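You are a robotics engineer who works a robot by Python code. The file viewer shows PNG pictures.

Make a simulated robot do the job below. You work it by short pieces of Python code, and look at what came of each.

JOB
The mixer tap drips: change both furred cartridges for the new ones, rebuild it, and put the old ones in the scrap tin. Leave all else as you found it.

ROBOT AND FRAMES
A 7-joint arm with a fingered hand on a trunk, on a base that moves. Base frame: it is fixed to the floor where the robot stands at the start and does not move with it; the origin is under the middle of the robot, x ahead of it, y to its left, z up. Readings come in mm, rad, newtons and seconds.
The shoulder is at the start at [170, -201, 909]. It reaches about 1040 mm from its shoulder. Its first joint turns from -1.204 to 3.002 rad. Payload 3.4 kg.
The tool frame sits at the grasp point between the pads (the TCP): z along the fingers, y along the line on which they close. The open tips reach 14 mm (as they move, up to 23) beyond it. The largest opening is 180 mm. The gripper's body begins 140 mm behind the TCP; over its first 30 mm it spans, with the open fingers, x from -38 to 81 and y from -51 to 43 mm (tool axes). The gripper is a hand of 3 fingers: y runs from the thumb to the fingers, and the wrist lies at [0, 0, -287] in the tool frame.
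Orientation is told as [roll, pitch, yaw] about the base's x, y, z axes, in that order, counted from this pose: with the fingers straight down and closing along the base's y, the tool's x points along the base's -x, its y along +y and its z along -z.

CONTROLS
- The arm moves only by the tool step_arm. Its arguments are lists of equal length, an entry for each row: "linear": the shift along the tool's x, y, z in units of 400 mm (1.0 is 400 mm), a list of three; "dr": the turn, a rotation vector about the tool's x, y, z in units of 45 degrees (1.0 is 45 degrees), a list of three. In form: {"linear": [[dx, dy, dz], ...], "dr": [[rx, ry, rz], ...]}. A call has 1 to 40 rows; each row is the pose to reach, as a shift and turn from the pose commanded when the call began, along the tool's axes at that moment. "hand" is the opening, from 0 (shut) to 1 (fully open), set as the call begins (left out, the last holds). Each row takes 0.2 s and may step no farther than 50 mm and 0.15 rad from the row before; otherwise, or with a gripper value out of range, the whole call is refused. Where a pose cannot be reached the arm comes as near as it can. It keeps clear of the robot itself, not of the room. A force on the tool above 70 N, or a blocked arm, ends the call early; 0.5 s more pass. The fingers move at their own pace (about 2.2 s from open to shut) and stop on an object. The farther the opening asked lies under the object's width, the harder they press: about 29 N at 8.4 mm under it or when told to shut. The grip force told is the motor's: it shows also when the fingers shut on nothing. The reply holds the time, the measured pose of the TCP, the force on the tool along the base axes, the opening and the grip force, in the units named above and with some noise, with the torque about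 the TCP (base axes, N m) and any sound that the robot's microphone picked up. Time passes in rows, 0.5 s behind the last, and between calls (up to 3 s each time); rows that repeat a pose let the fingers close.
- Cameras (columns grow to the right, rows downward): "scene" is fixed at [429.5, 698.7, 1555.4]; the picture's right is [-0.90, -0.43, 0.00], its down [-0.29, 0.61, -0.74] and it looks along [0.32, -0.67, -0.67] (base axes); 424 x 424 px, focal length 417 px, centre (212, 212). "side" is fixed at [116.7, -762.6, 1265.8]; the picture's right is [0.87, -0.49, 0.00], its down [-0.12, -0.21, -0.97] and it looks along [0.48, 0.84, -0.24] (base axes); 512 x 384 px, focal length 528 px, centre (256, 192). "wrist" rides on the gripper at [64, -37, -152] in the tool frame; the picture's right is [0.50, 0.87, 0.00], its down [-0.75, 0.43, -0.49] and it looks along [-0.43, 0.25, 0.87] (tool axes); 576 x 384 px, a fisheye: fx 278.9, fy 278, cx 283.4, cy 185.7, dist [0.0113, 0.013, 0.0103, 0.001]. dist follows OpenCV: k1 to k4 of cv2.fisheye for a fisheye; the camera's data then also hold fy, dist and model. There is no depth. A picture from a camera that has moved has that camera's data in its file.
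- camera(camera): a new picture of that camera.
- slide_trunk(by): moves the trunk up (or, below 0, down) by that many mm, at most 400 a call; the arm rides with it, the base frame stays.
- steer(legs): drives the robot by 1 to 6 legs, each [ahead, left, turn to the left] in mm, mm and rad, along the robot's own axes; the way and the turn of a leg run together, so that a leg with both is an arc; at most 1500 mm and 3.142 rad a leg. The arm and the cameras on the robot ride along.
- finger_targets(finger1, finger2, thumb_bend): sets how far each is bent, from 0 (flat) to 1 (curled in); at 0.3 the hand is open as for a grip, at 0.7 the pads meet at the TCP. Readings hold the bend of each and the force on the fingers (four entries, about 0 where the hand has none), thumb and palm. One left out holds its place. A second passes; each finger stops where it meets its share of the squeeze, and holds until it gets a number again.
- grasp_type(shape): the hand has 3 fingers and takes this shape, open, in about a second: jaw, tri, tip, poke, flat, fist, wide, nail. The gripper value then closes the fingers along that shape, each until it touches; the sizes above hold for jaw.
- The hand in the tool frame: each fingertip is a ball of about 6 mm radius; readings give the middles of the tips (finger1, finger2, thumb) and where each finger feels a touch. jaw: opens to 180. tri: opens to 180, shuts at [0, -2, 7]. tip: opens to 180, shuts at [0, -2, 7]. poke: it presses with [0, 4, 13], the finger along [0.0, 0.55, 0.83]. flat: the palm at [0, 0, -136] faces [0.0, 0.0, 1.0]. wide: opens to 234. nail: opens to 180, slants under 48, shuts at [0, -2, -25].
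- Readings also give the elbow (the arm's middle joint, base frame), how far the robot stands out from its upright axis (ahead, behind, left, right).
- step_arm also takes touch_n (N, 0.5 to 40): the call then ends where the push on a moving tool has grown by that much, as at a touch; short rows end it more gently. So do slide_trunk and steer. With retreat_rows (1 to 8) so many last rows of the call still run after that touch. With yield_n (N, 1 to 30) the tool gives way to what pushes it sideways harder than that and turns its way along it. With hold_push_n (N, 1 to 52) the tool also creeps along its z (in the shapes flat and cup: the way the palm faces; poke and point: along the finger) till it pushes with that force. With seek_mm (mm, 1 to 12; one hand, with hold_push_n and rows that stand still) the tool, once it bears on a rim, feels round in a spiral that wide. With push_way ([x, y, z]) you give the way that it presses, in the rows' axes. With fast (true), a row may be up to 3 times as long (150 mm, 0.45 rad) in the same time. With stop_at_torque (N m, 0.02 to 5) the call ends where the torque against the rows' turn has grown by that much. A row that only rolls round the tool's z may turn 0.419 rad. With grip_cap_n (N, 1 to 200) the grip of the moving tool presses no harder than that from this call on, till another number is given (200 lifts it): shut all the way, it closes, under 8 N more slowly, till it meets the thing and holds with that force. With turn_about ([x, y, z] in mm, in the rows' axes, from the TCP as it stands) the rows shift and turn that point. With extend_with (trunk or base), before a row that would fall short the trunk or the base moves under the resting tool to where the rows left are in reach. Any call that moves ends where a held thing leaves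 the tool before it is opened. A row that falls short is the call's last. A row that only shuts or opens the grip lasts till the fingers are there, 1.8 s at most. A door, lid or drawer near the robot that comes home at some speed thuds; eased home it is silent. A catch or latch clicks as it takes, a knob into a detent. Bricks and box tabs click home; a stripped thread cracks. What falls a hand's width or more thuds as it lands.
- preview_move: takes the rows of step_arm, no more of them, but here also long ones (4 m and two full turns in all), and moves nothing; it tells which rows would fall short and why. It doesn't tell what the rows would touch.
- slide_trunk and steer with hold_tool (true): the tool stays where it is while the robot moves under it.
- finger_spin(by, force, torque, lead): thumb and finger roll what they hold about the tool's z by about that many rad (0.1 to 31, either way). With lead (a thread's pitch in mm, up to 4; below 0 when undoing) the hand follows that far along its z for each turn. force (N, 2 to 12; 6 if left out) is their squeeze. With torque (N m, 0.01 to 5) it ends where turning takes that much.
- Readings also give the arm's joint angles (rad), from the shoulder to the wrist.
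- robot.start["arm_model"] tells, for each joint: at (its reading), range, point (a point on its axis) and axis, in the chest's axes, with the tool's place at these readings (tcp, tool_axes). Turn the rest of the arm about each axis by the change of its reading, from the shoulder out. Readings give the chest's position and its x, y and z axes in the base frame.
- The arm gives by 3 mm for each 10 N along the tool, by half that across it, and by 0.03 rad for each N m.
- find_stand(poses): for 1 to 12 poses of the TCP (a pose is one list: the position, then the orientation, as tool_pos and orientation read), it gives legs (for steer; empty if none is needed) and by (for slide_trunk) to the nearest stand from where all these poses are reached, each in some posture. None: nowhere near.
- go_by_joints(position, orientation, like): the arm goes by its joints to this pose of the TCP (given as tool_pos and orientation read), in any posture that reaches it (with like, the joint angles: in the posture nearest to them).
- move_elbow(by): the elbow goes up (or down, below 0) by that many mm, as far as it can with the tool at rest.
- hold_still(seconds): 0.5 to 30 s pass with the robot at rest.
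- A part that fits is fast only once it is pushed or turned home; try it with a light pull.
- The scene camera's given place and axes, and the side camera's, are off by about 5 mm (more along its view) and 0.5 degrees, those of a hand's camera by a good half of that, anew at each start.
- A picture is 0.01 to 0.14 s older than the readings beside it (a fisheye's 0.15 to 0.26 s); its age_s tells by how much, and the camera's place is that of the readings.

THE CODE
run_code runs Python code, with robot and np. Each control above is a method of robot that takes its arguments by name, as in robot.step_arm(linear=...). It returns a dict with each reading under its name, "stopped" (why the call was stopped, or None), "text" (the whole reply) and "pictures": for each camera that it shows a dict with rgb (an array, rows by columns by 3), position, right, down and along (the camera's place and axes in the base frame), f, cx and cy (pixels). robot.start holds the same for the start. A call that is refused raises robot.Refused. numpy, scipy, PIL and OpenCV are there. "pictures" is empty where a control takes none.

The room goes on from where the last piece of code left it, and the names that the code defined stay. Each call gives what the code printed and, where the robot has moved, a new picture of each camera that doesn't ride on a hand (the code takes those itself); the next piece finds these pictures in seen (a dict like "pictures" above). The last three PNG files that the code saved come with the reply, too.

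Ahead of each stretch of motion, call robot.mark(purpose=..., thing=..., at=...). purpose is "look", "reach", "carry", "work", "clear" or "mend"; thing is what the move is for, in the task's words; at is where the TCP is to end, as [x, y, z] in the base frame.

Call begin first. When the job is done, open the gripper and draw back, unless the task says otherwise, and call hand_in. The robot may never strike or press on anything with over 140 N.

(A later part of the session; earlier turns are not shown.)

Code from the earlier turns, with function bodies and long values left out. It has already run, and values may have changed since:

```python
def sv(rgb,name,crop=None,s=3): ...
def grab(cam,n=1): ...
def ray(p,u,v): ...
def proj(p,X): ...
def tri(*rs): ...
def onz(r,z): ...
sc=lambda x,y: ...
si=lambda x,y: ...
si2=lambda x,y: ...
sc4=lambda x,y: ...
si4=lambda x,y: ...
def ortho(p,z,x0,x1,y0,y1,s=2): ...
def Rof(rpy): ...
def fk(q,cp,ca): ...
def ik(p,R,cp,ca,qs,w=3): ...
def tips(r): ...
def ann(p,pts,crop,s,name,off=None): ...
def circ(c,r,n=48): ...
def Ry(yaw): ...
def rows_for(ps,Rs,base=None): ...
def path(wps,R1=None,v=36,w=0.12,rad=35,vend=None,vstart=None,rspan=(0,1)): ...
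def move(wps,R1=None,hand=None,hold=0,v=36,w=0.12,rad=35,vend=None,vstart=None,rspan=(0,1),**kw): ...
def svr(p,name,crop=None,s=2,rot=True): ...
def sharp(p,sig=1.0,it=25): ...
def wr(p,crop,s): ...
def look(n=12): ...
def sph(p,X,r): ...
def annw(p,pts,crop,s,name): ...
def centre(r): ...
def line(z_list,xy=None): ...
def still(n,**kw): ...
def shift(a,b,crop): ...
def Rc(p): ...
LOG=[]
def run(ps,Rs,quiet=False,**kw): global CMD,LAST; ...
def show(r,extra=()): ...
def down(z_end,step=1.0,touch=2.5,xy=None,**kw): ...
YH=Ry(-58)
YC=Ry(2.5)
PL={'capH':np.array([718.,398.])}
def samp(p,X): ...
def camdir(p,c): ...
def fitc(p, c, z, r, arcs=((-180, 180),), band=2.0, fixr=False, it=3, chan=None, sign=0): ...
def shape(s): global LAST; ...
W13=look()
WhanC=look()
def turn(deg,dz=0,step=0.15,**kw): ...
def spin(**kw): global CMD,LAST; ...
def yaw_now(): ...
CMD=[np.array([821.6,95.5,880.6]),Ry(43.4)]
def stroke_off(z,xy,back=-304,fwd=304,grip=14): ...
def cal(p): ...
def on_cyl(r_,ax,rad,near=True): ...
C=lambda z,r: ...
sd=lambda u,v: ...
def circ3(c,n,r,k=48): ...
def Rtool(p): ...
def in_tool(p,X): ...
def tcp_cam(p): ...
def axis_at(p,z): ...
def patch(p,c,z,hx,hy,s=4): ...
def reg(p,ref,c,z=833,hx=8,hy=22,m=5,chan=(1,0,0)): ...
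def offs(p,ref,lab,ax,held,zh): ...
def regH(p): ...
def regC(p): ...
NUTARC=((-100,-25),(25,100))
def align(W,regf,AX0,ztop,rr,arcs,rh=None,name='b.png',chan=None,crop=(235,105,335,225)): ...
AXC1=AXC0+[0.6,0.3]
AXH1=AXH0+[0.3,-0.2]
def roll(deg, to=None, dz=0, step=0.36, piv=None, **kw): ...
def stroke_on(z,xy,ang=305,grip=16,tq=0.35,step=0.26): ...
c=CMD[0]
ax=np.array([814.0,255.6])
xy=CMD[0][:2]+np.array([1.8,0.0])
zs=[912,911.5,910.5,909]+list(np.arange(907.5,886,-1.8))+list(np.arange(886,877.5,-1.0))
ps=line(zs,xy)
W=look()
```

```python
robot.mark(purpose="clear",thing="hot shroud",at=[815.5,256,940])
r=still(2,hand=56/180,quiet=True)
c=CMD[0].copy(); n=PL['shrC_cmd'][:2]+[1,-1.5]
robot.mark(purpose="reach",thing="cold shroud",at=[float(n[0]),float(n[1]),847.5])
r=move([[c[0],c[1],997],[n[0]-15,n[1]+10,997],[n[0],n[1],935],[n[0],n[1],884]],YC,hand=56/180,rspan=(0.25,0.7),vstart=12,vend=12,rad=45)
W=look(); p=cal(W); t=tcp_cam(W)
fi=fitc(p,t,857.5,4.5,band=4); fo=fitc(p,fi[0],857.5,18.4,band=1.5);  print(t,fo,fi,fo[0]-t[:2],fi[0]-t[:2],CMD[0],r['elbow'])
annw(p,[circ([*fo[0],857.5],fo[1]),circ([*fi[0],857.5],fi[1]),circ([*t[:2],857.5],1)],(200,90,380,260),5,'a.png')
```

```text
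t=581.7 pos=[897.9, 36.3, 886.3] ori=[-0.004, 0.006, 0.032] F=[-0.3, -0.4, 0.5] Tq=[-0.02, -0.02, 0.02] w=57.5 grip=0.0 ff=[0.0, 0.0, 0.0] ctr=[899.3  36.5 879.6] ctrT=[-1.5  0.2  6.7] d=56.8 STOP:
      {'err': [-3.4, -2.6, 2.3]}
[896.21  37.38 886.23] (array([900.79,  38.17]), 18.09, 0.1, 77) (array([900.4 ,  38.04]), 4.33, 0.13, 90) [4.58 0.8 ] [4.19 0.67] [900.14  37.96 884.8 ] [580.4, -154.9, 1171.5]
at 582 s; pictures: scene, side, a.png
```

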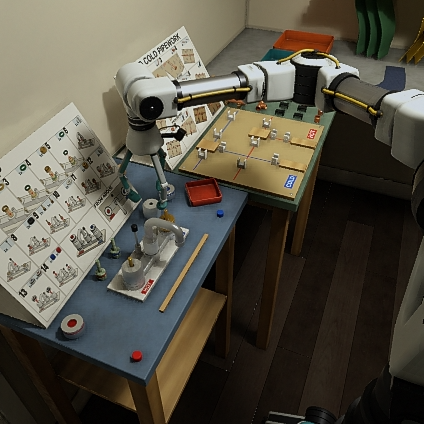

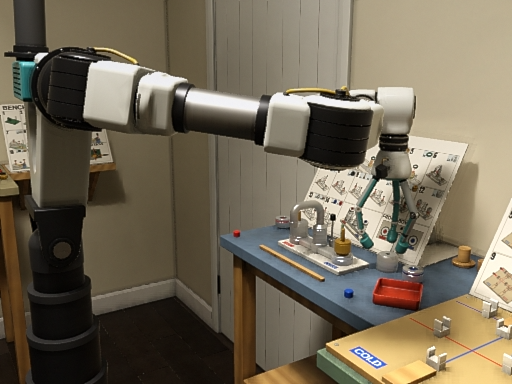

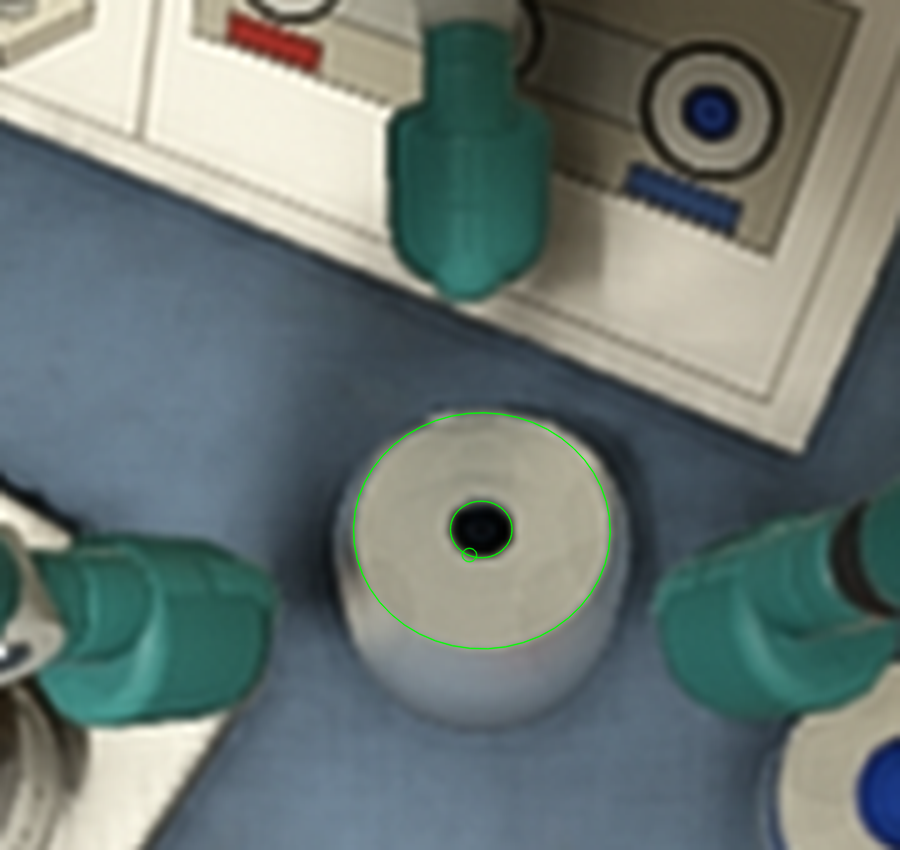

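```python
tgt=CMD[0][:2]+np.array([2.3,-0.7])
r=move([[*tgt,872],[*tgt,847.0]],YC,hand=56/180,v=16,vend=6,rad=8)
r=still(3,hand=0,grip_cap_n=16)
W=look(); p=cal(W); t=tcp_cam(W)
fi=fitc(p,t,857.5,4.5,band=3); fo=fitc(p,fi[0],857.5,18.5,band=1.5);  print(t,fo,fi,fo[0]-t[:2],fi[0]-t[:2],CMD[0])
annw(p,[circ([*fo[0],857.5],fo[1]),circ([*fi[0],857.5],fi[1]),circ([*t[:2],857.5],1)],(200,90,380,260),5,'a.png')
off=fo[0]-t[:2]; zt=857.5-t[2]
if 37<r['width']<44 and np.linalg.norm(off)<5 and fo[2]<0.3:
    ax=np.array([823.3,95.5])-off
    robot.mark(purpose="carry",thing="cold shroud",at=[float(ax[0]),float(ax[1]),880])
    c=CMD[0]
    r=move([[c[0],c[1],960],[*ax,960],[*ax,915.5]],YC,hand=0,vstart=8,vend=6,rad=18)
    W=look(); mv=align(W,regC,AXC1,zt,18.45,((-180,180),),4.6); print(CMD[0],zt)
```

```text
t=582.9 pos=[899.9, 37.3, 846.7] ori=[-0.004, 0.006, 0.032] F=[-0.6, 0.7, -0.2] Tq=[-0.01, -0.02, 0.02] w=57.5 grip=0.0 ff=[0.0, 0.1, 0.1] ctr=[901.3  37.5 840. ] ctrT=[-1.5  0.2  6.7] d=56.8 STOP:
      {'err': [-2.5, 0.0, -0.3]}
t=584.6 pos=[899.8, 37.1, 846.8] ori=[-0.004, 0.006, 0.032] F=[0.27, 0.02, 0.07] Tq=[-0.04, -0.01, -0.01] w=42.8 grip=15.9 ff=[13.9, 14.2, 14.7] ctr=[901.1  37.4 839.8] ctrT=[-1.4  0.2  7. ] d=39.1 STOP:
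      {'touch': [[17.3, 10.2, 5.9], [-20.2, 13.2, 6.9], [-0.5, -21.6, 6.2]], 'err': [-1.7, -0.2, -0.1]}
[898.61  36.36 847.54] (array([900.66,  37.23]), 18.37, 0.1, 81) (array([900.67,  37.27]), 4.7, 0.05, 90) [2.05 0.87] [2.06 0.91] [900.94  37.21 846.86]
t=587.1 pos=[820.8, 94.1, 915.1] ori=[-0.004, 0.006, 0.032] F=[0.4, -0.1, -1.5] Tq=[0.01, -0.03, 0.0] w=42.2 grip=15.8 ff=[13.6, 14.8, 14.3] ctr=[822.3  94.5 908.1] ctrT=[-1.6  0.4  7. ] d=39.4 STOP:
      {'touch': [[18.6, 10.3, 5.8], [-19.6, 12.8, 7.8], [-1.2, -20.9, 5.7]], 'err': [-0.4, -0.5, -0.4]}
tcp [819.74  95.62 915.86] held (array([821.94,  96.5 ]), 18.33, 0.09, 84) (array([821.76,  96.42]), 4.84, 0.1, 90) label [-0.25  0.25] 0.99 axis [821.95  95.7 ] MOVE [ 0.01 -0.8 ]
[821.09  94.44 915.36] 9.96434957163001
at 587 s; pictures: scene, side, a.png, b.png
```

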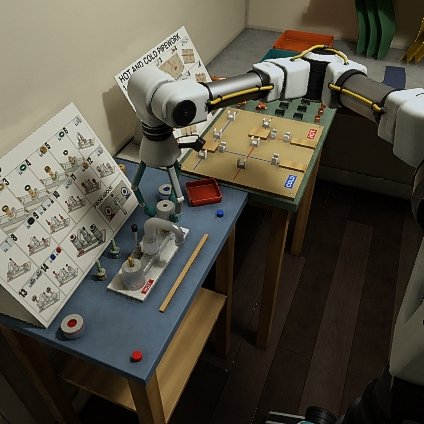

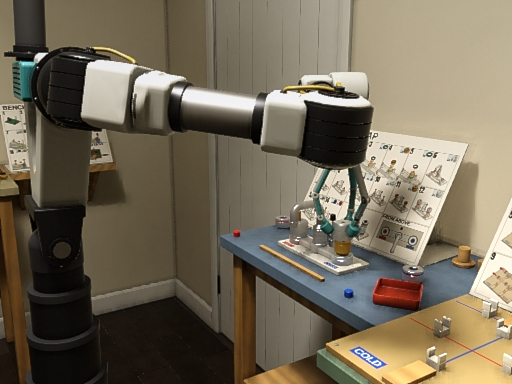

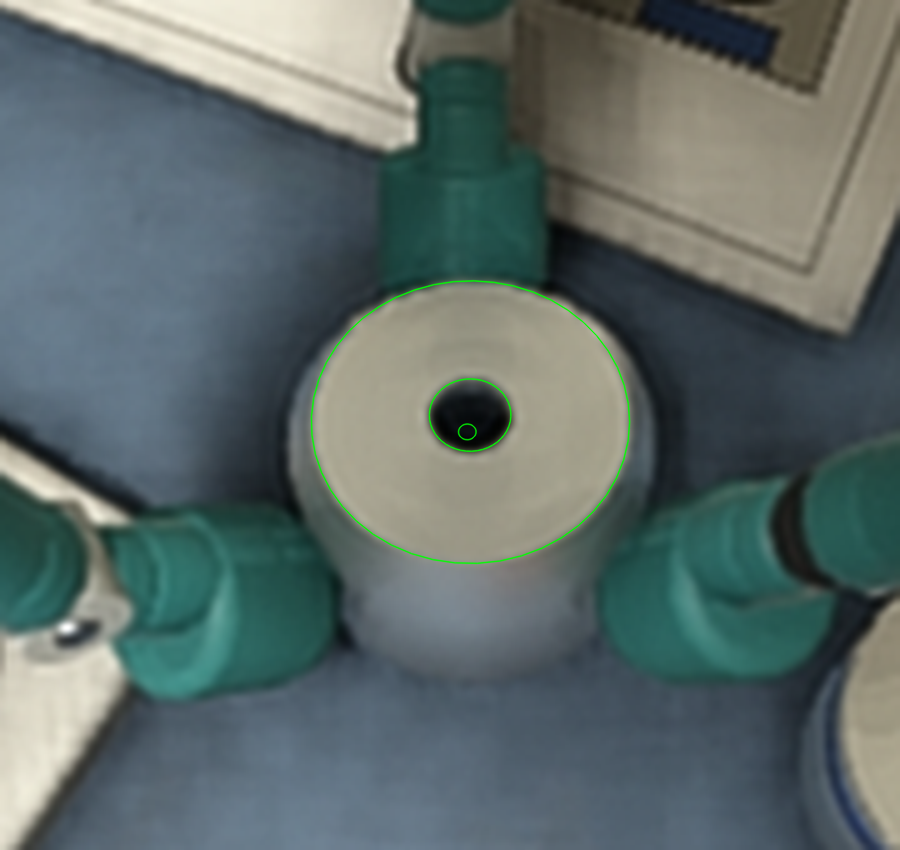

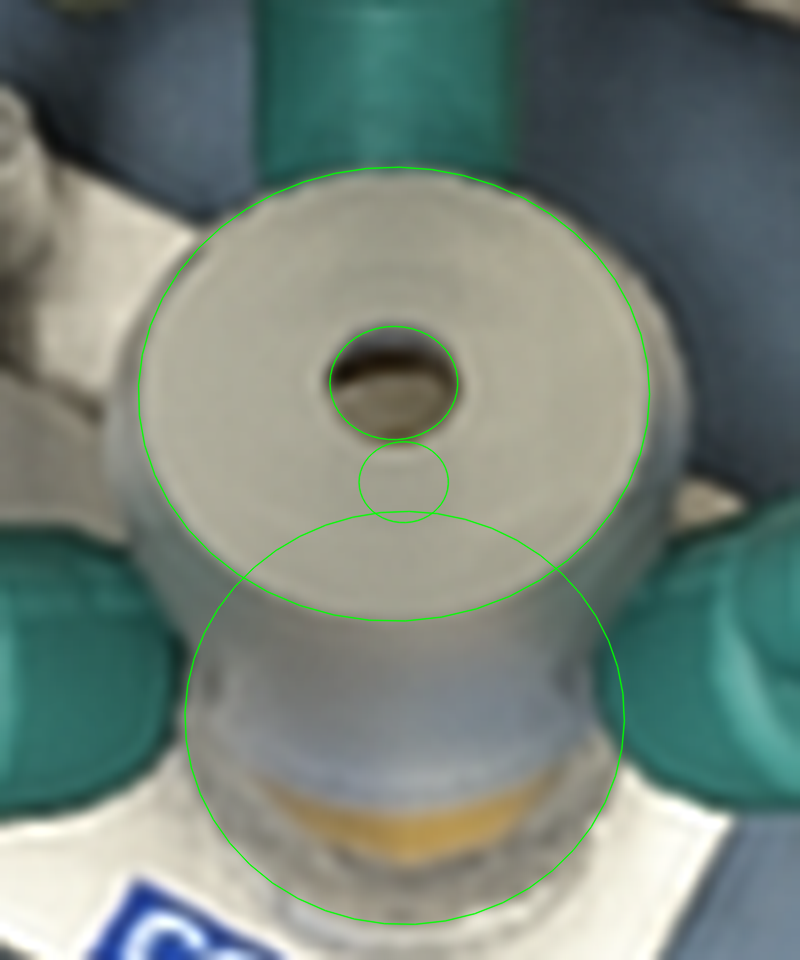

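```python
xy=CMD[0][:2]+np.array([0.4,-0.7])
zs=[914.5,913,911.5,910,908.5]+list(np.arange(906.7,886,-1.8))+list(np.arange(885.5,876.9,-1.0))
ps=line(zs,xy)
r=run(ps,[YC]*len(ps),hand=0,touch_n=3.5)
W=look(); mv=align(W,regC,AXC1,zt,18.45,((-180,180),),4.6); print(CMD[0])
```

```text
t=592.4 pos=[822.3, 93.8, 879.4] ori=[-0.004, 0.004, 0.032] F=[-0.7, -0.8, 1.3] Tq=[0.03, 0.06, -0.01] w=42.2 grip=16.0 ff=[13.5, 14.6, 13.8] ctr=[823.9  93.8 873.2] ctrT=[-1.6  0.   6.2] d=38.7 STOP:
      {'touch': [[18.0, 9.8, 6.1], [-20.3, 13.1, 6.6], [-0.6, -22.2, 7.0]], 'err': [0.8, 0.1, 1.9]}
tcp [820.15  94.22 878.78] held (array([822.35,  94.86]), 18.33, 0.09, 86) (array([822.39,  95.04]), 4.99, 0.09, 74) label [0.5 0. ] 0.79 axis [822.7   95.45] MOVE [0.35 0.59]
[821.77  93.76 878.16]
at 592 s; pictures: scene, side, b.png
```

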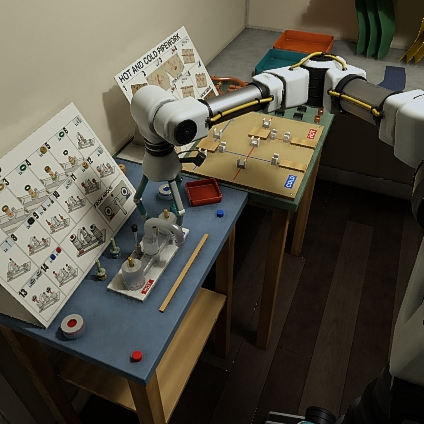

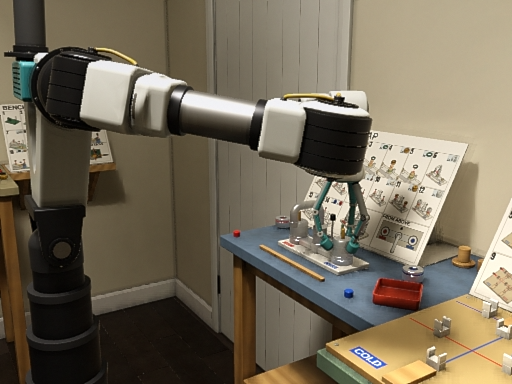

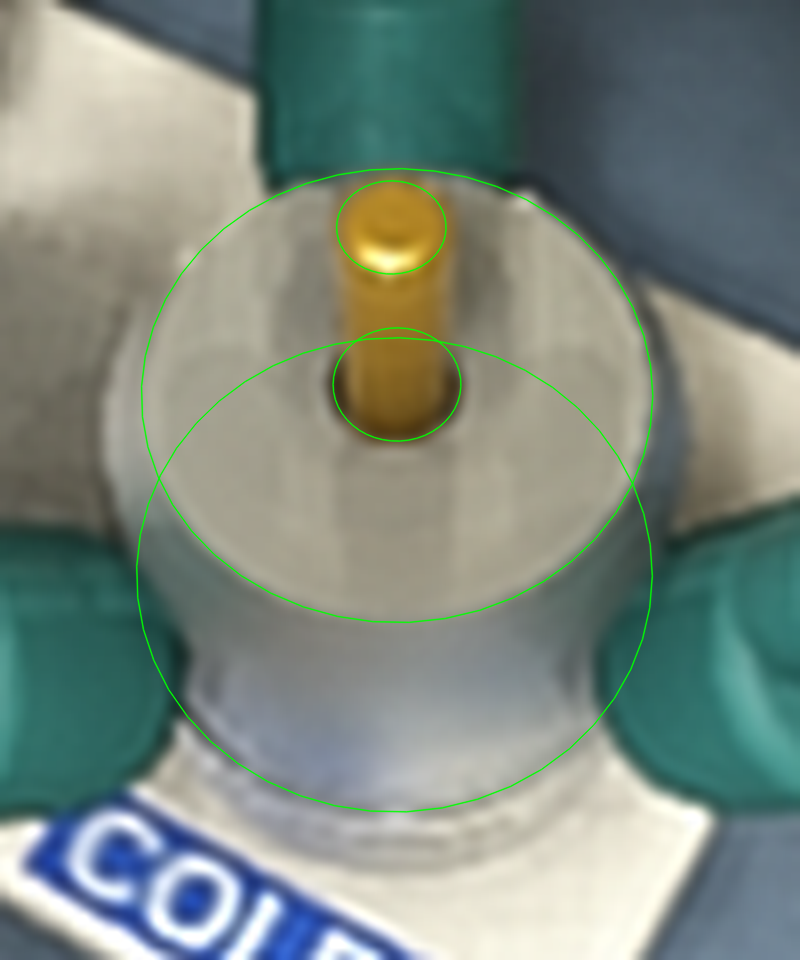

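```python
robot.mark(purpose="clear",thing="cold shroud",at=[822,94,935])
r=still(2,hand=56/180,quiet=True)
c=CMD[0].copy(); n=PL['hanC_cmd'][:2]+[2,-1]
robot.mark(purpose="reach",thing="cold handle",at=[float(n[0]),float(n[1]),843.5])
r=move([[c[0],c[1],952],[n[0],n[1],952],[n[0],n[1],876]],YC,hand=56/180,vstart=12,vend=12,rad=28)
W=look(); p=cal(W); t=tcp_cam(W)
fi=fitc(p,t,849.3,9,band=4,chan=(-1,0,1)); fo=fitc(p,fi[0],849.3,20.7,NUTARC,band=2.5);  print(t,fo,fi,fo[0]-t[:2],fi[0]-t[:2],CMD[0],r['elbow'])
annw(p,[circ([*fo[0],849.3],fo[1]),circ([*fi[0],849.3],fi[1]),circ([*t[:2],849.3],1)],(200,90,380,260),5,'a.png')
```

```text
t=596.6 pos=[895.9, -38.5, 875.5] ori=[-0.004, 0.006, 0.032] F=[0.1, -0.1, -0.8] Tq=[0.0, 0.01, 0.0] w=55.5 grip=0.1 ff=[0.0, 0.0, 0.0] ctr=[895.7 -37.6 868.1] ctrT=[0.1 0.9 7.4] d=56.3 STOP:
      {'err': [-3.5, 0.3, -0.5]}
[895.91 -37.43 875.09] (array([901.02, -36.84]), 20.31, 0.08, 38) (array([900.84, -36.98]), 8.82, 0.06, 90) [5.11 0.59] [4.93 0.45] [898.2  -38.69 875.83] [558.5, -183.4, 1172.7]
at 597 s; pictures: scene, side, a.png
```

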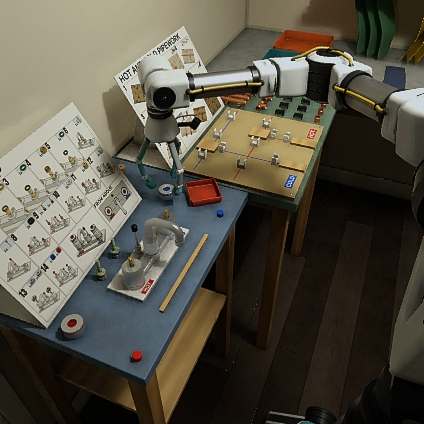

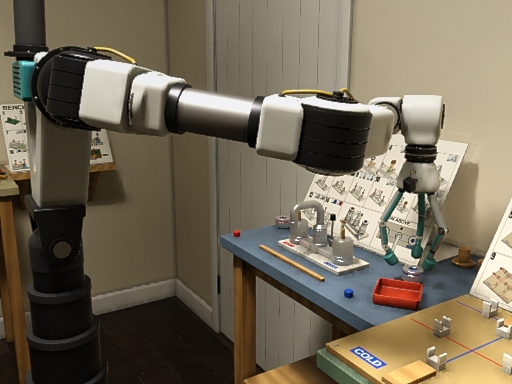

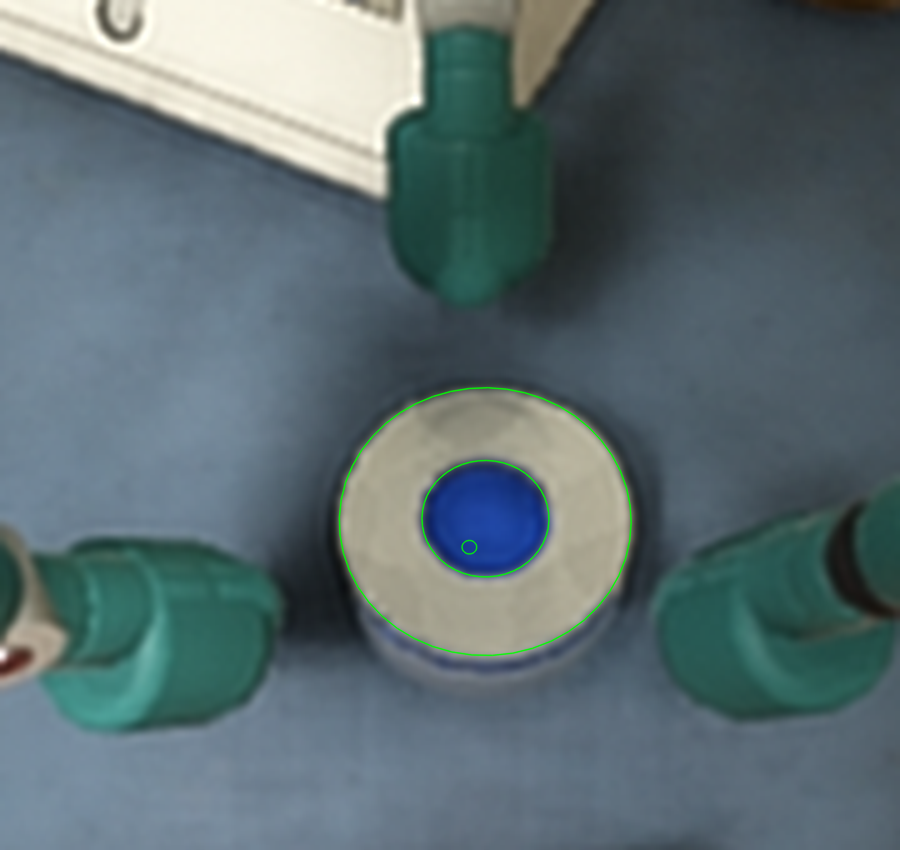

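```python
tgt=CMD[0][:2]+np.array([3.2,-0.3])
r=move([[*tgt,865],[*tgt,843.5]],YC,hand=56/180,v=16,vend=6,rad=8)
r=still(3,hand=0,grip_cap_n=22)
W=look(); p=cal(W); t=tcp_cam(W)
fi=fitc(p,t,849.3,9,band=3,chan=(-1,0,1)); fo=fitc(p,fi[0],849.3,20.5,NUTARC,band=2);  print(t,fo,fi,fo[0]-t[:2],fi[0]-t[:2],CMD[0])
annw(p,[circ([*fo[0],849.3],fo[1]),circ([*fi[0],849.3],fi[1]),circ([*t[:2],849.3],1)],(200,90,380,260),5,'a.png')
off=fo[0]-t[:2]; zt=849.3-CMD[0][2]; zgrip=r['tool_pos'][2]
if 36<r['width']<45 and np.linalg.norm(off)<5 and fo[2]<0.3:
    ax=np.array([823.8,95.0])-off
    robot.mark(purpose="carry",thing="cold handle",at=[float(ax[0]),float(ax[1]),914.5])
    c=CMD[0]
    r=move([[c[0],c[1],962],[*ax,962],[*ax,938]],YC,hand=0,vstart=8,vend=5,rad=18)
    W=look(); mv=align(W,regC,AXC1,zt,20.4,NUTARC,8.85); print(CMD[0],zt)
```

```text
t=597.6 pos=[902.2, -39.9, 843.2] ori=[-0.004, 0.006, 0.032] F=[0.0, 0.3, 0.0] Tq=[-0.03, 0.0, 0.01] w=55.5 grip=0.0 ff=[0.1, 0.0, 0.0] ctr=[902.  -39.  835.8] ctrT=[0.1 0.9 7.4] d=56.3 STOP:
      {'err': [0.8, -0.9, -0.3]}
t=599.2 pos=[902.1, -39.8, 842.8] ori=[-0.004, 0.006, 0.032] F=[0.22, -0.21, -0.09] Tq=[-0.01, 0.02, -0.01] w=37.7 grip=22.3 ff=[20.9, 19.4, 20.3] ctr=[901.7 -35.8 836.5] ctrT=[0.2 4.  6.3] d=36.1 STOP:
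      {'touch': [[18.7, 11.3, 6.6], [-19.1, 12.3, 6.7], [0.7, -16.2, 5.7]], 'err': [0.4, -0.5, -0.6]}
[899.3  -39.9  843.28] (array([899.45, -35.42]), 20.43, 0.09, 38) (array([899.45, -35.12]), 8.92, 0.09, 90) [0.15 4.47] [0.15 4.78] [901.83 -39.48 843.19]
t=602.1 pos=[824.5, 90.5, 939.3] ori=[-0.004, 0.006, 0.032] F=[0.2, 0.5, -0.6] Tq=[0.02, -0.01, -0.02] w=37.8 grip=21.7 ff=[22.4, 20.6, 17.8] ctr=[823.6  94.4 932.9] ctrT=[0.7 3.9 6.4] d=35.8 STOP:
      {'touch': [[19.1, 12.9, 7.5], [-17.9, 12.9, 7.5], [0.6, -17.4, 6.2]], 'err': [0.8, -0.0, 1.3]}
tcp [822.91  91.43 938.53] held (array([823.14,  96.27]), 19.98, 0.08, 18) (array([822.63,  96.56]), 9.03, 0.1, 90) label [0.   1.25] 0.98 axis [822.2  96.7] MOVE [-0.94  0.43]
[823.95  90.52 938.45] 6.113249999999994
at 602 s; pictures: scene, side, a.png, b.png
```

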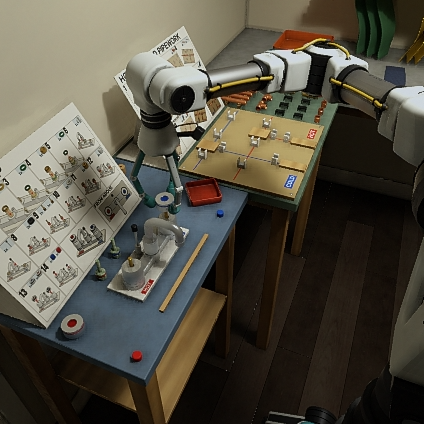

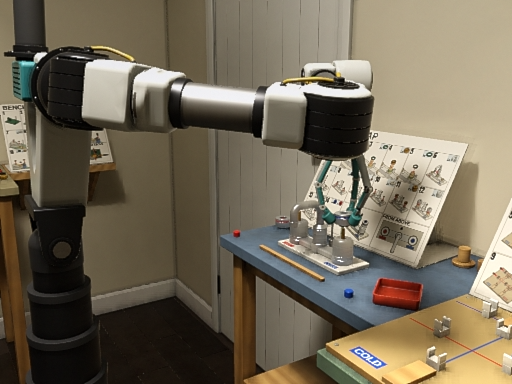

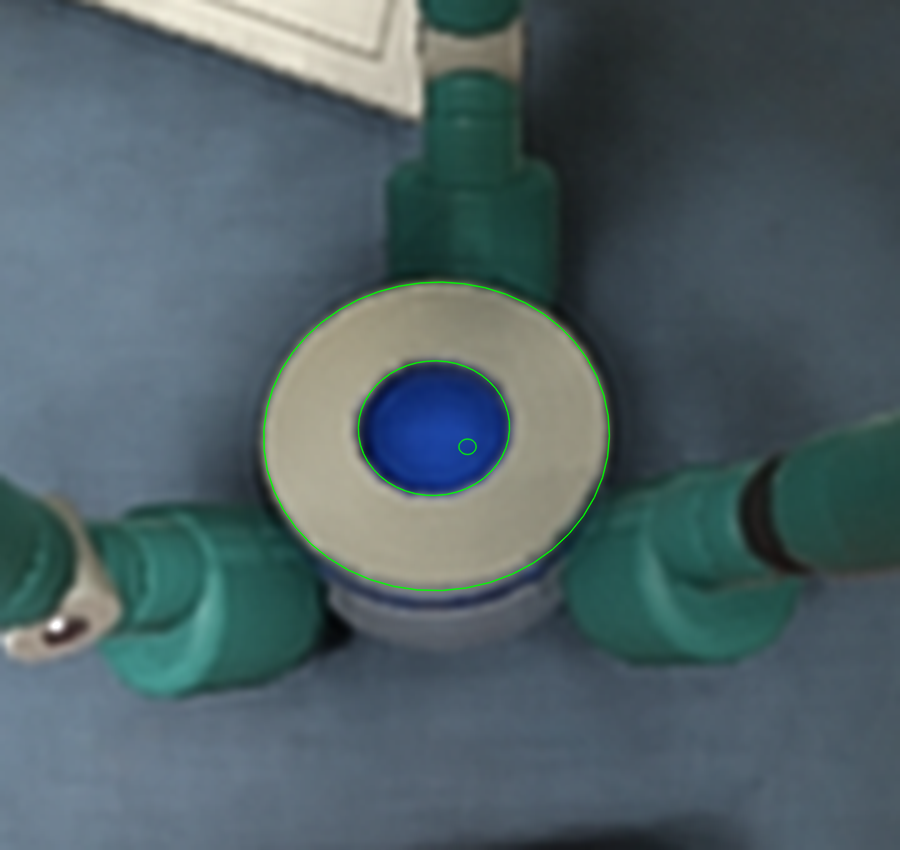

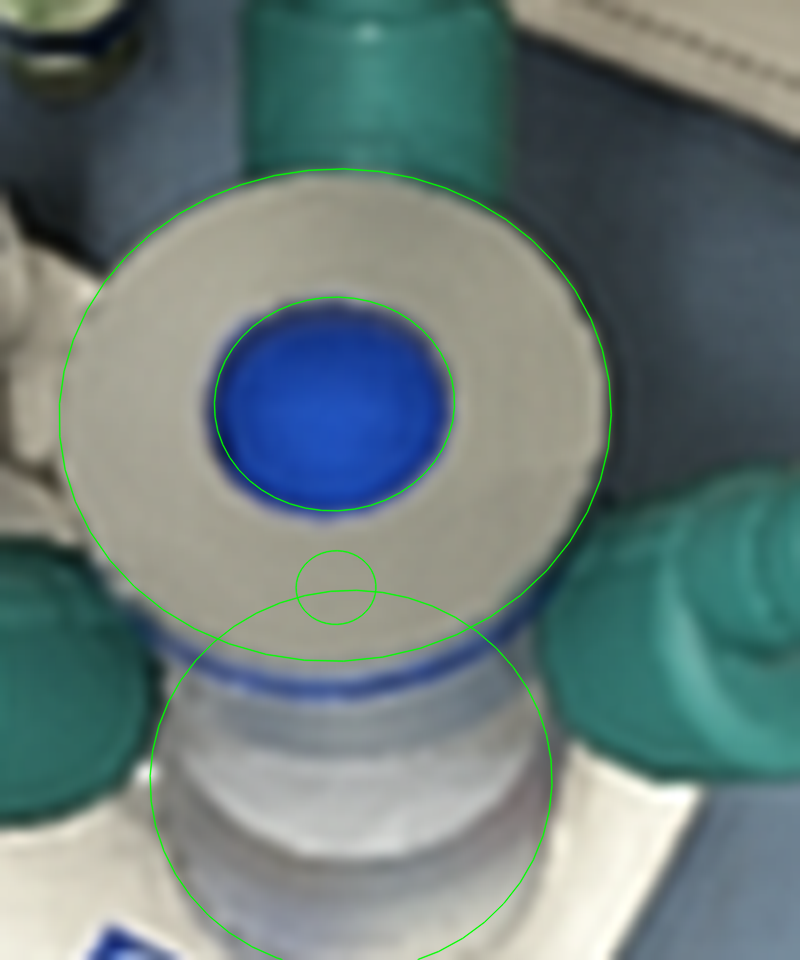

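```python
p=cal(W); t=tcp_cam(W); ztop=t[2]+zt
fi=fitc(p,[822.6,96.5],ztop,8.9,band=1.5,chan=(-1,0,1))
near=((130,230),)
sh=fitc(p,[822.3,96.5],890.5,18.35,((120,240),),band=2,fixr=True)
print('recess',fi,'shroud top',sh)
for rr in (17.5,18,18.5,19,19.5):
    print(rr,fitc(p,fi[0],ztop-28.3,rr,((140,220),),band=3,fixr=True))
bl=fitc(p,fi[0],ztop-5,20.7,((125,235),),band=3,chan=(-1,0,1),sign=-1); print('band',bl)
annw(p,[circ([*fi[0],ztop],8.9),circ([*fi[0],ztop],20.4),circ([*fi[0],ztop-28.3],18.5),circ([*sh[0],890.5],18.35)],(235,105,335,235),8,'b.png')
svr(WhanC,'a.png',(235,105,335,235),6); svr(W13,'c.png',(235,105,335,235),6)
```

```text
recess (array([822.49,  96.56]), 8.91, 0.09, 89) shroud top (array([821.9 ,  94.98]), 18.35, 0.05, 30)
17.5 (array([822.01,  95.41]), 17.5, 0.18, 20)
18 (array([822.42,  95.71]), 18.0, 0.17, 20)
18.5 (array([822.88,  95.96]), 18.5, 0.12, 20)
19 (array([823.38,  96.17]), 19.0, 0.11, 20)
19.5 (array([823.78,  96.53]), 19.5, 0.12, 20)
band (array([823.03,  96.98]), 21.92, 0.09, 27)
at 602 s; pictures: b.png, a.png, c.png
```

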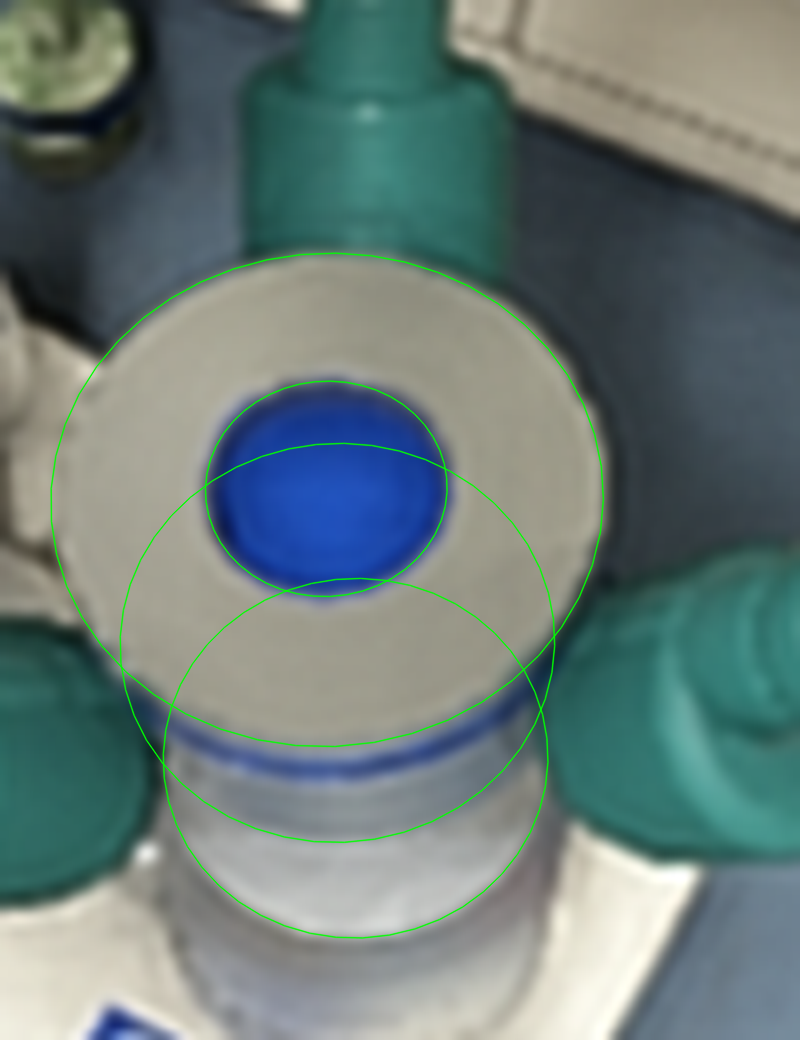

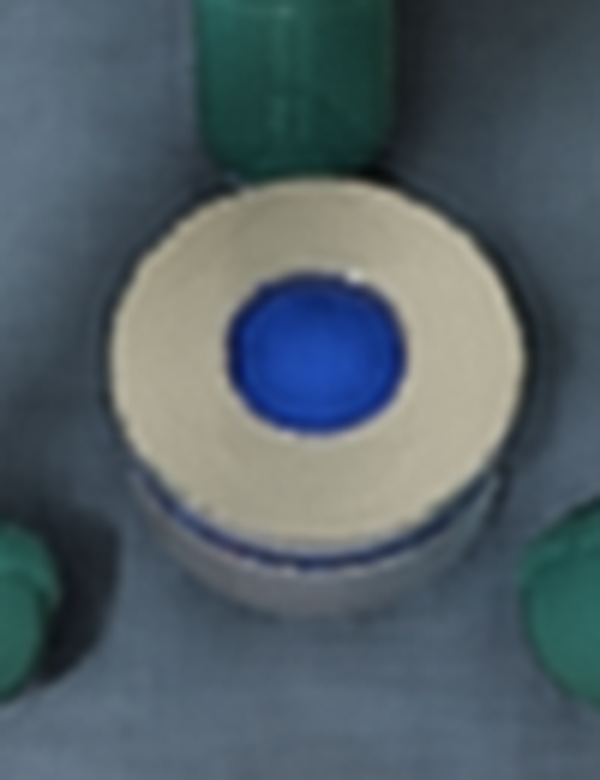

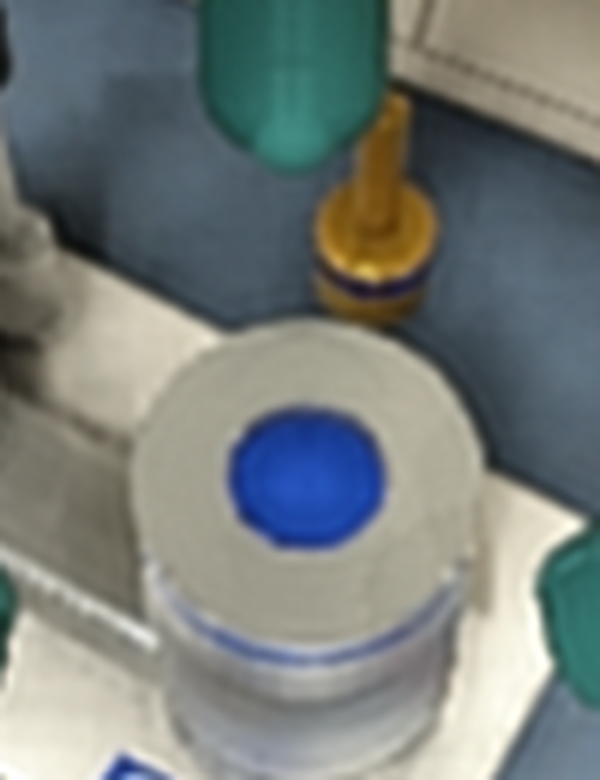

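```python
xy=CMD[0][:2]+np.array([-0.7,-0.1])
zs=list(np.arange(937,912.9,-1.2))
ps=line(zs,xy)
r=run(ps,[YC]*len(ps),hand=0,touch_n=4)
W=look(); p=cal(W); t=tcp_cam(W); ztop=t[2]+zt
fi=fitc(p,t[:2]+off,ztop,8.9,band=2,chan=(-1,0,1)); d,q=regC(W)
sh=fitc(p,AXC1+d,890.5,18.35,((140,220),),band=2,fixr=True)
print(t,'recess',fi,'axis',AXC1+d,q,'shroud top',sh,CMD[0])
annw(p,[circ([*fi[0],ztop],8.9),circ([*fi[0],ztop],20.4),circ([*fi[0],ztop-28.3],18.5),circ([*(AXC1+d),890.5],18.35)],(235,105,335,235),8,'b.png')
```

```text
t=606.6 pos=[822.7, 90.9, 914.7] ori=[-0.004, 0.004, 0.032] F=[2.1, 0.7, 0.6] Tq=[-0.01, -0.01, 0.01] w=36.8 grip=22.0 ff=[23.3, 23.0, 15.3] ctr=[822.5  93.9 908.4] ctrT=[0.1 3.  6.3] d=35.3 STOP:
      {'touch': [[18.2, 12.8, 6.3], [-18.1, 12.9, 7.7], [1.3, -16.6, 5.8]], 'err': [-0.5, 0.5, 1.7]}
[822.09  90.95 915.13] recess (array([822.19,  95.7 ]), 8.95, 0.09, 90) axis [822.2  95.7] 0.98 shroud top (array([822.56,  96.34]), 18.35, 0.11, 19) [823.06  90.59 913.59]
at 607 s; pictures: scene, side, b.png
```

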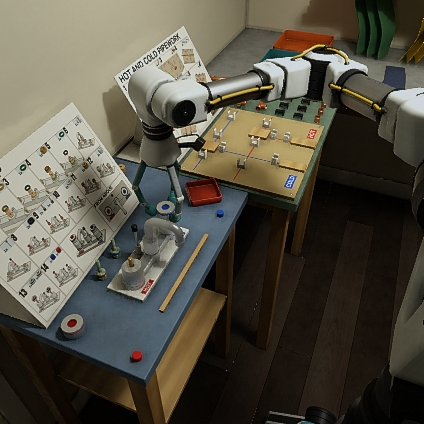

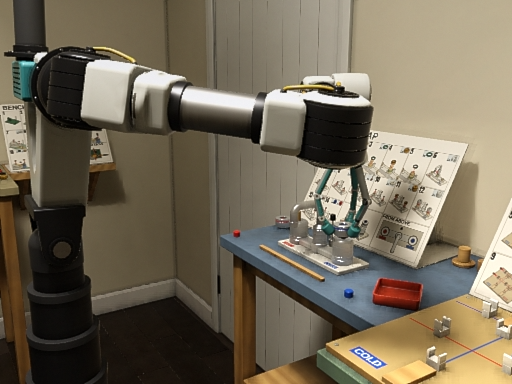

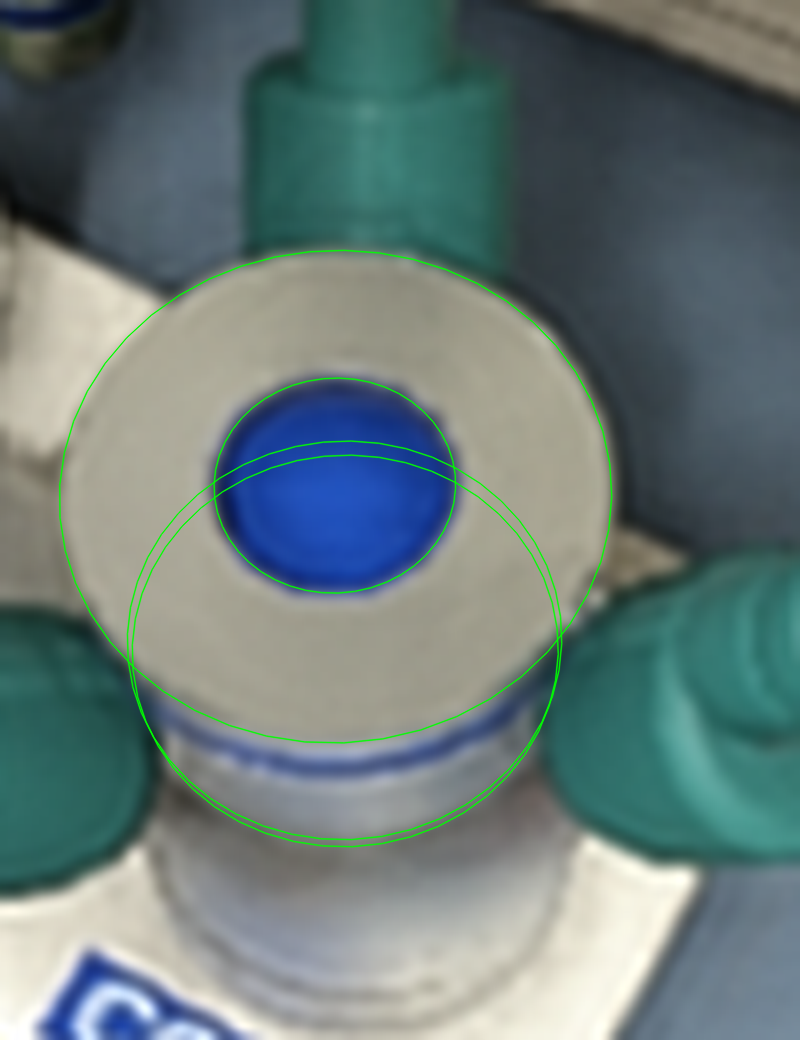

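```python
for q in LOG:
    s=[(k,q[k]) for k in q if any(w in k for w in('sound','hear','micro'))]
    if s or ('pop' in q['text']) or ('click' in q['text']): print(q['t'],q['tool_pos'],q['ft_force'],q['width'],q['grip_force'],s,[l for l in q['text'].split('\n') if 'pop' in l or 'click' in l])
robot.mark(purpose="work",thing="cold handle",at=[823,90.6,913])
r=down(906,step=0.7,touch=14,hand=0)
print([l for l in r['text'].split('\n') if 'pop' in l or 'click' in l or 'stopped' in l],CMD[0])
```

```text
53.1 [818.2, 95.9, 914.0] [0.3, -0.1, 0.3] 13.0 6.4 [('heard', 'pop')] ['heard: pop']
70.9 [821.6, 96.9, 943.8] [-0.2, 0.7, -0.7] 40.0 19.1 [('heard', 'pop')] ['heard: pop']
248.5 [816.1, 255.7, 942.3] [-0.7, -0.2, -0.5] 37.6 15.2 [('heard', 'pop')] ['heard: pop']
t=609.0 pos=[822.4, 91.7, 911.2] ori=[-0.003, -0.002, 0.031] F=[1.5, -2.2, 13.0] Tq=[0.07, -0.07, -0.03] w=37.7 grip=21.9 ff=[24.5, 24.2, 16.3] ctr=[821.5  95.  905. ] ctrT=[0.8 3.4 6.2] d=36.0 STOP:
      {'touch': [[19.3, 12.8, 6.9], [-17.6, 13.2, 7.1], [1.1, -17.0, 5.5]], 'heard': 'snap', 'err': [-0.7, 1.1, 5.2]}
[] [823.06  90.59 906.  ]
at 609 s; pictures: scene, side
```

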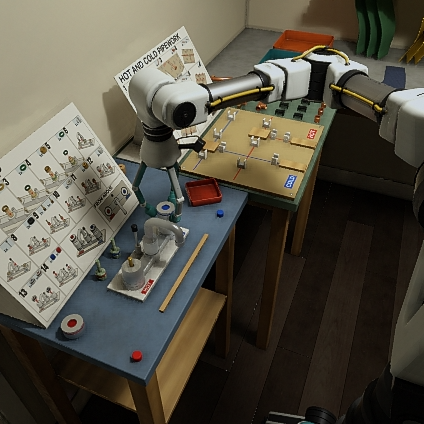

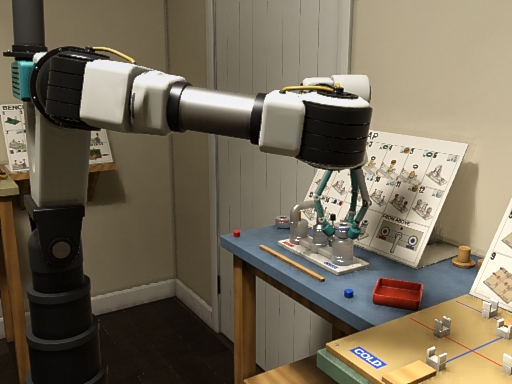

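```python
ps=line([908,909.7,910.6,911.2,911.5,911.5,911.5,911.5])
r=run(ps,[YC]*len(ps),hand=0); print(r.get('heard'),CMD[0])
```

```text
t=610.7 pos=[824.6, 90.9, 911.9] ori=[0.0, 0.0, 0.029] F=[4.5, -0.33, 3.69] Tq=[0.01, -0.04, -0.01] w=38.1 grip=21.9 ff=[23.2, 24.7, 14.9] ctr=[823.8  93.7 905.6] ctrT=[0.7 2.8 6.3] d=36.2 STOP:
      {'touch': [[18.8, 12.5, 6.6], [-18.0, 13.3, 5.8], [0.8, -17.2, 6.4]], 'err': [1.5, 0.3, 0.4]}
None [823.06  90.59 911.5 ]
at 611 s; pictures: scene, side
```

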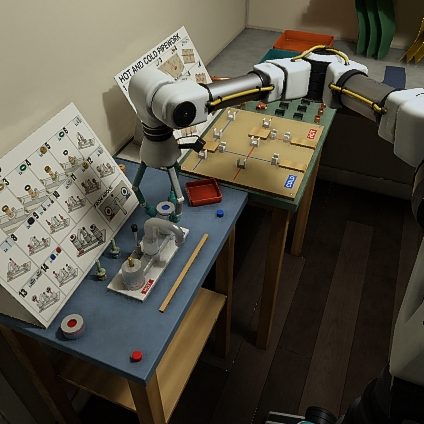

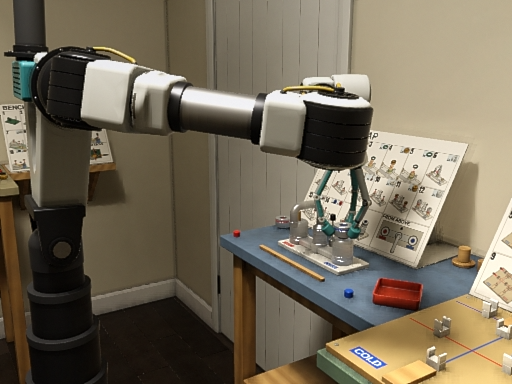

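```python
ps=line([912.6,913.7,914.6,915.3,915.6,915.6,915.6,915.6],CMD[0][:2]+[0.8,0])
r=run(ps,[YC]*len(ps),hand=0); print(r.get('heard'),CMD[0])
```

```text
t=612.5 pos=[825.3, 91.5, 913.6] ori=[-0.003, 0.003, 0.03] F=[1.08, 1.11, -6.49] Tq=[-0.03, -0.05, -0.08] w=37.8 grip=22.3 ff=[23.9, 23.3, 12.4] ctr=[824.5  95.4 907.2] ctrT=[0.7 4.  6.4] d=35.2 STOP:
      {'touch': [[19.3, 12.6, 5.4], [-18.6, 12.7, 5.8], [0.3, -16.9, 6.7]], 'err': [1.4, 0.9, -2.0]}
None [823.86  90.59 915.6 ]
at 613 s; pictures: scene, side
```

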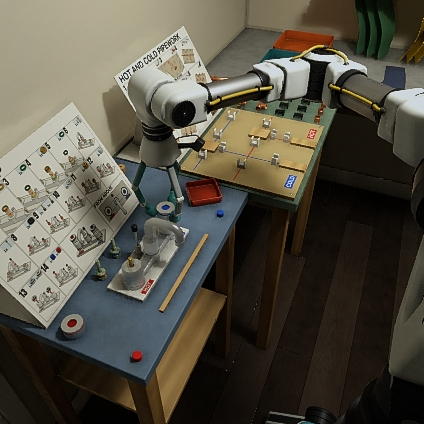

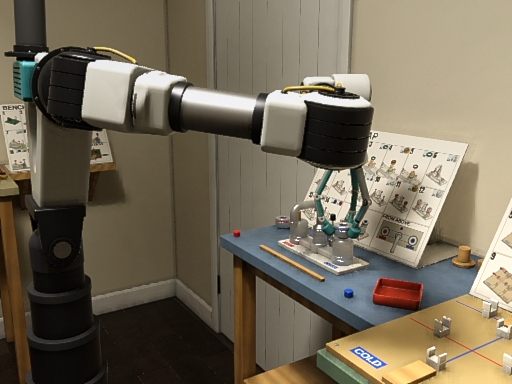

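```python
robot.mark(purpose="clear",thing="cold handle",at=[824,92,960])
r=run(line([914,913.6]),[YC]*2,hand=56/180); print(r.get('heard'))
c=CMD[0].copy(); n=PL['hanH_cmd'][:2]+[0.5,-1]
robot.mark(purpose="reach",thing="hot handle",at=[float(n[0]),float(n[1]),843.5])
r=move([[c[0],c[1],1000],[n[0]-12,n[1]-10,1000],[n[0],n[1],935],[n[0],n[1],876]],YH,hand=56/180,rspan=(0.25,0.7),vstart=12,vend=12,rad=45)
W=look(); p=cal(W); t=tcp_cam(W)
fi=fitc(p,t,849.3,9,band=4,chan=(1,-1,0)); fo=fitc(p,fi[0],849.3,20.5,NUTARC,band=2.5);  print(t,fo,fi,fo[0]-t[:2],fi[0]-t[:2],CMD[0],r['elbow'])
annw(p,[circ([*fo[0],849.3],fo[1]),circ([*fi[0],849.3],fi[1]),circ([*t[:2],849.3],1)],(200,90,380,260),5,'a.png')
```

```text
t=613.5 pos=[823.9, 91.4, 913.6] ori=[-0.003, 0.003, 0.03] F=[0.4, 0.2, 0.3] Tq=[0.01, -0.01, 0.01] w=55.2 grip=0.1 ff=[0.1, 0.1, 0.1] ctr=[822.5  93.3 906.3] ctrT=[1.3 1.9 7.3] d=55.3 STOP:
      {'err': [0.0, 0.8, 0.0]}
None
t=618.2 pos=[866.7, 402.0, 872.6] ori=[-0.002, 0.001, -1.019] F=[-0.3, -0.7, 0.5] Tq=[-0.01, -0.02, 0.01] w=56.1 grip=0.1 ff=[0.0, 0.0, 0.0] ctr=[866.5 402.5 865.4] ctrT=[0.5 0.1 7.2] d=57.6 STOP:
      {'err': [3.2, 0.0, -3.4]}
[865.69 402.19 873.51] (array([863.02, 400.52]), 19.85, 0.09, 38) (array([862.66, 400.45]), 8.65, 0.06, 89) [-2.67 -1.67] [-3.02 -1.75] [864.6  402.   874.81] [673.7, 86.2, 1160.3]
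at 618 s; pictures: scene, side, a.png
```

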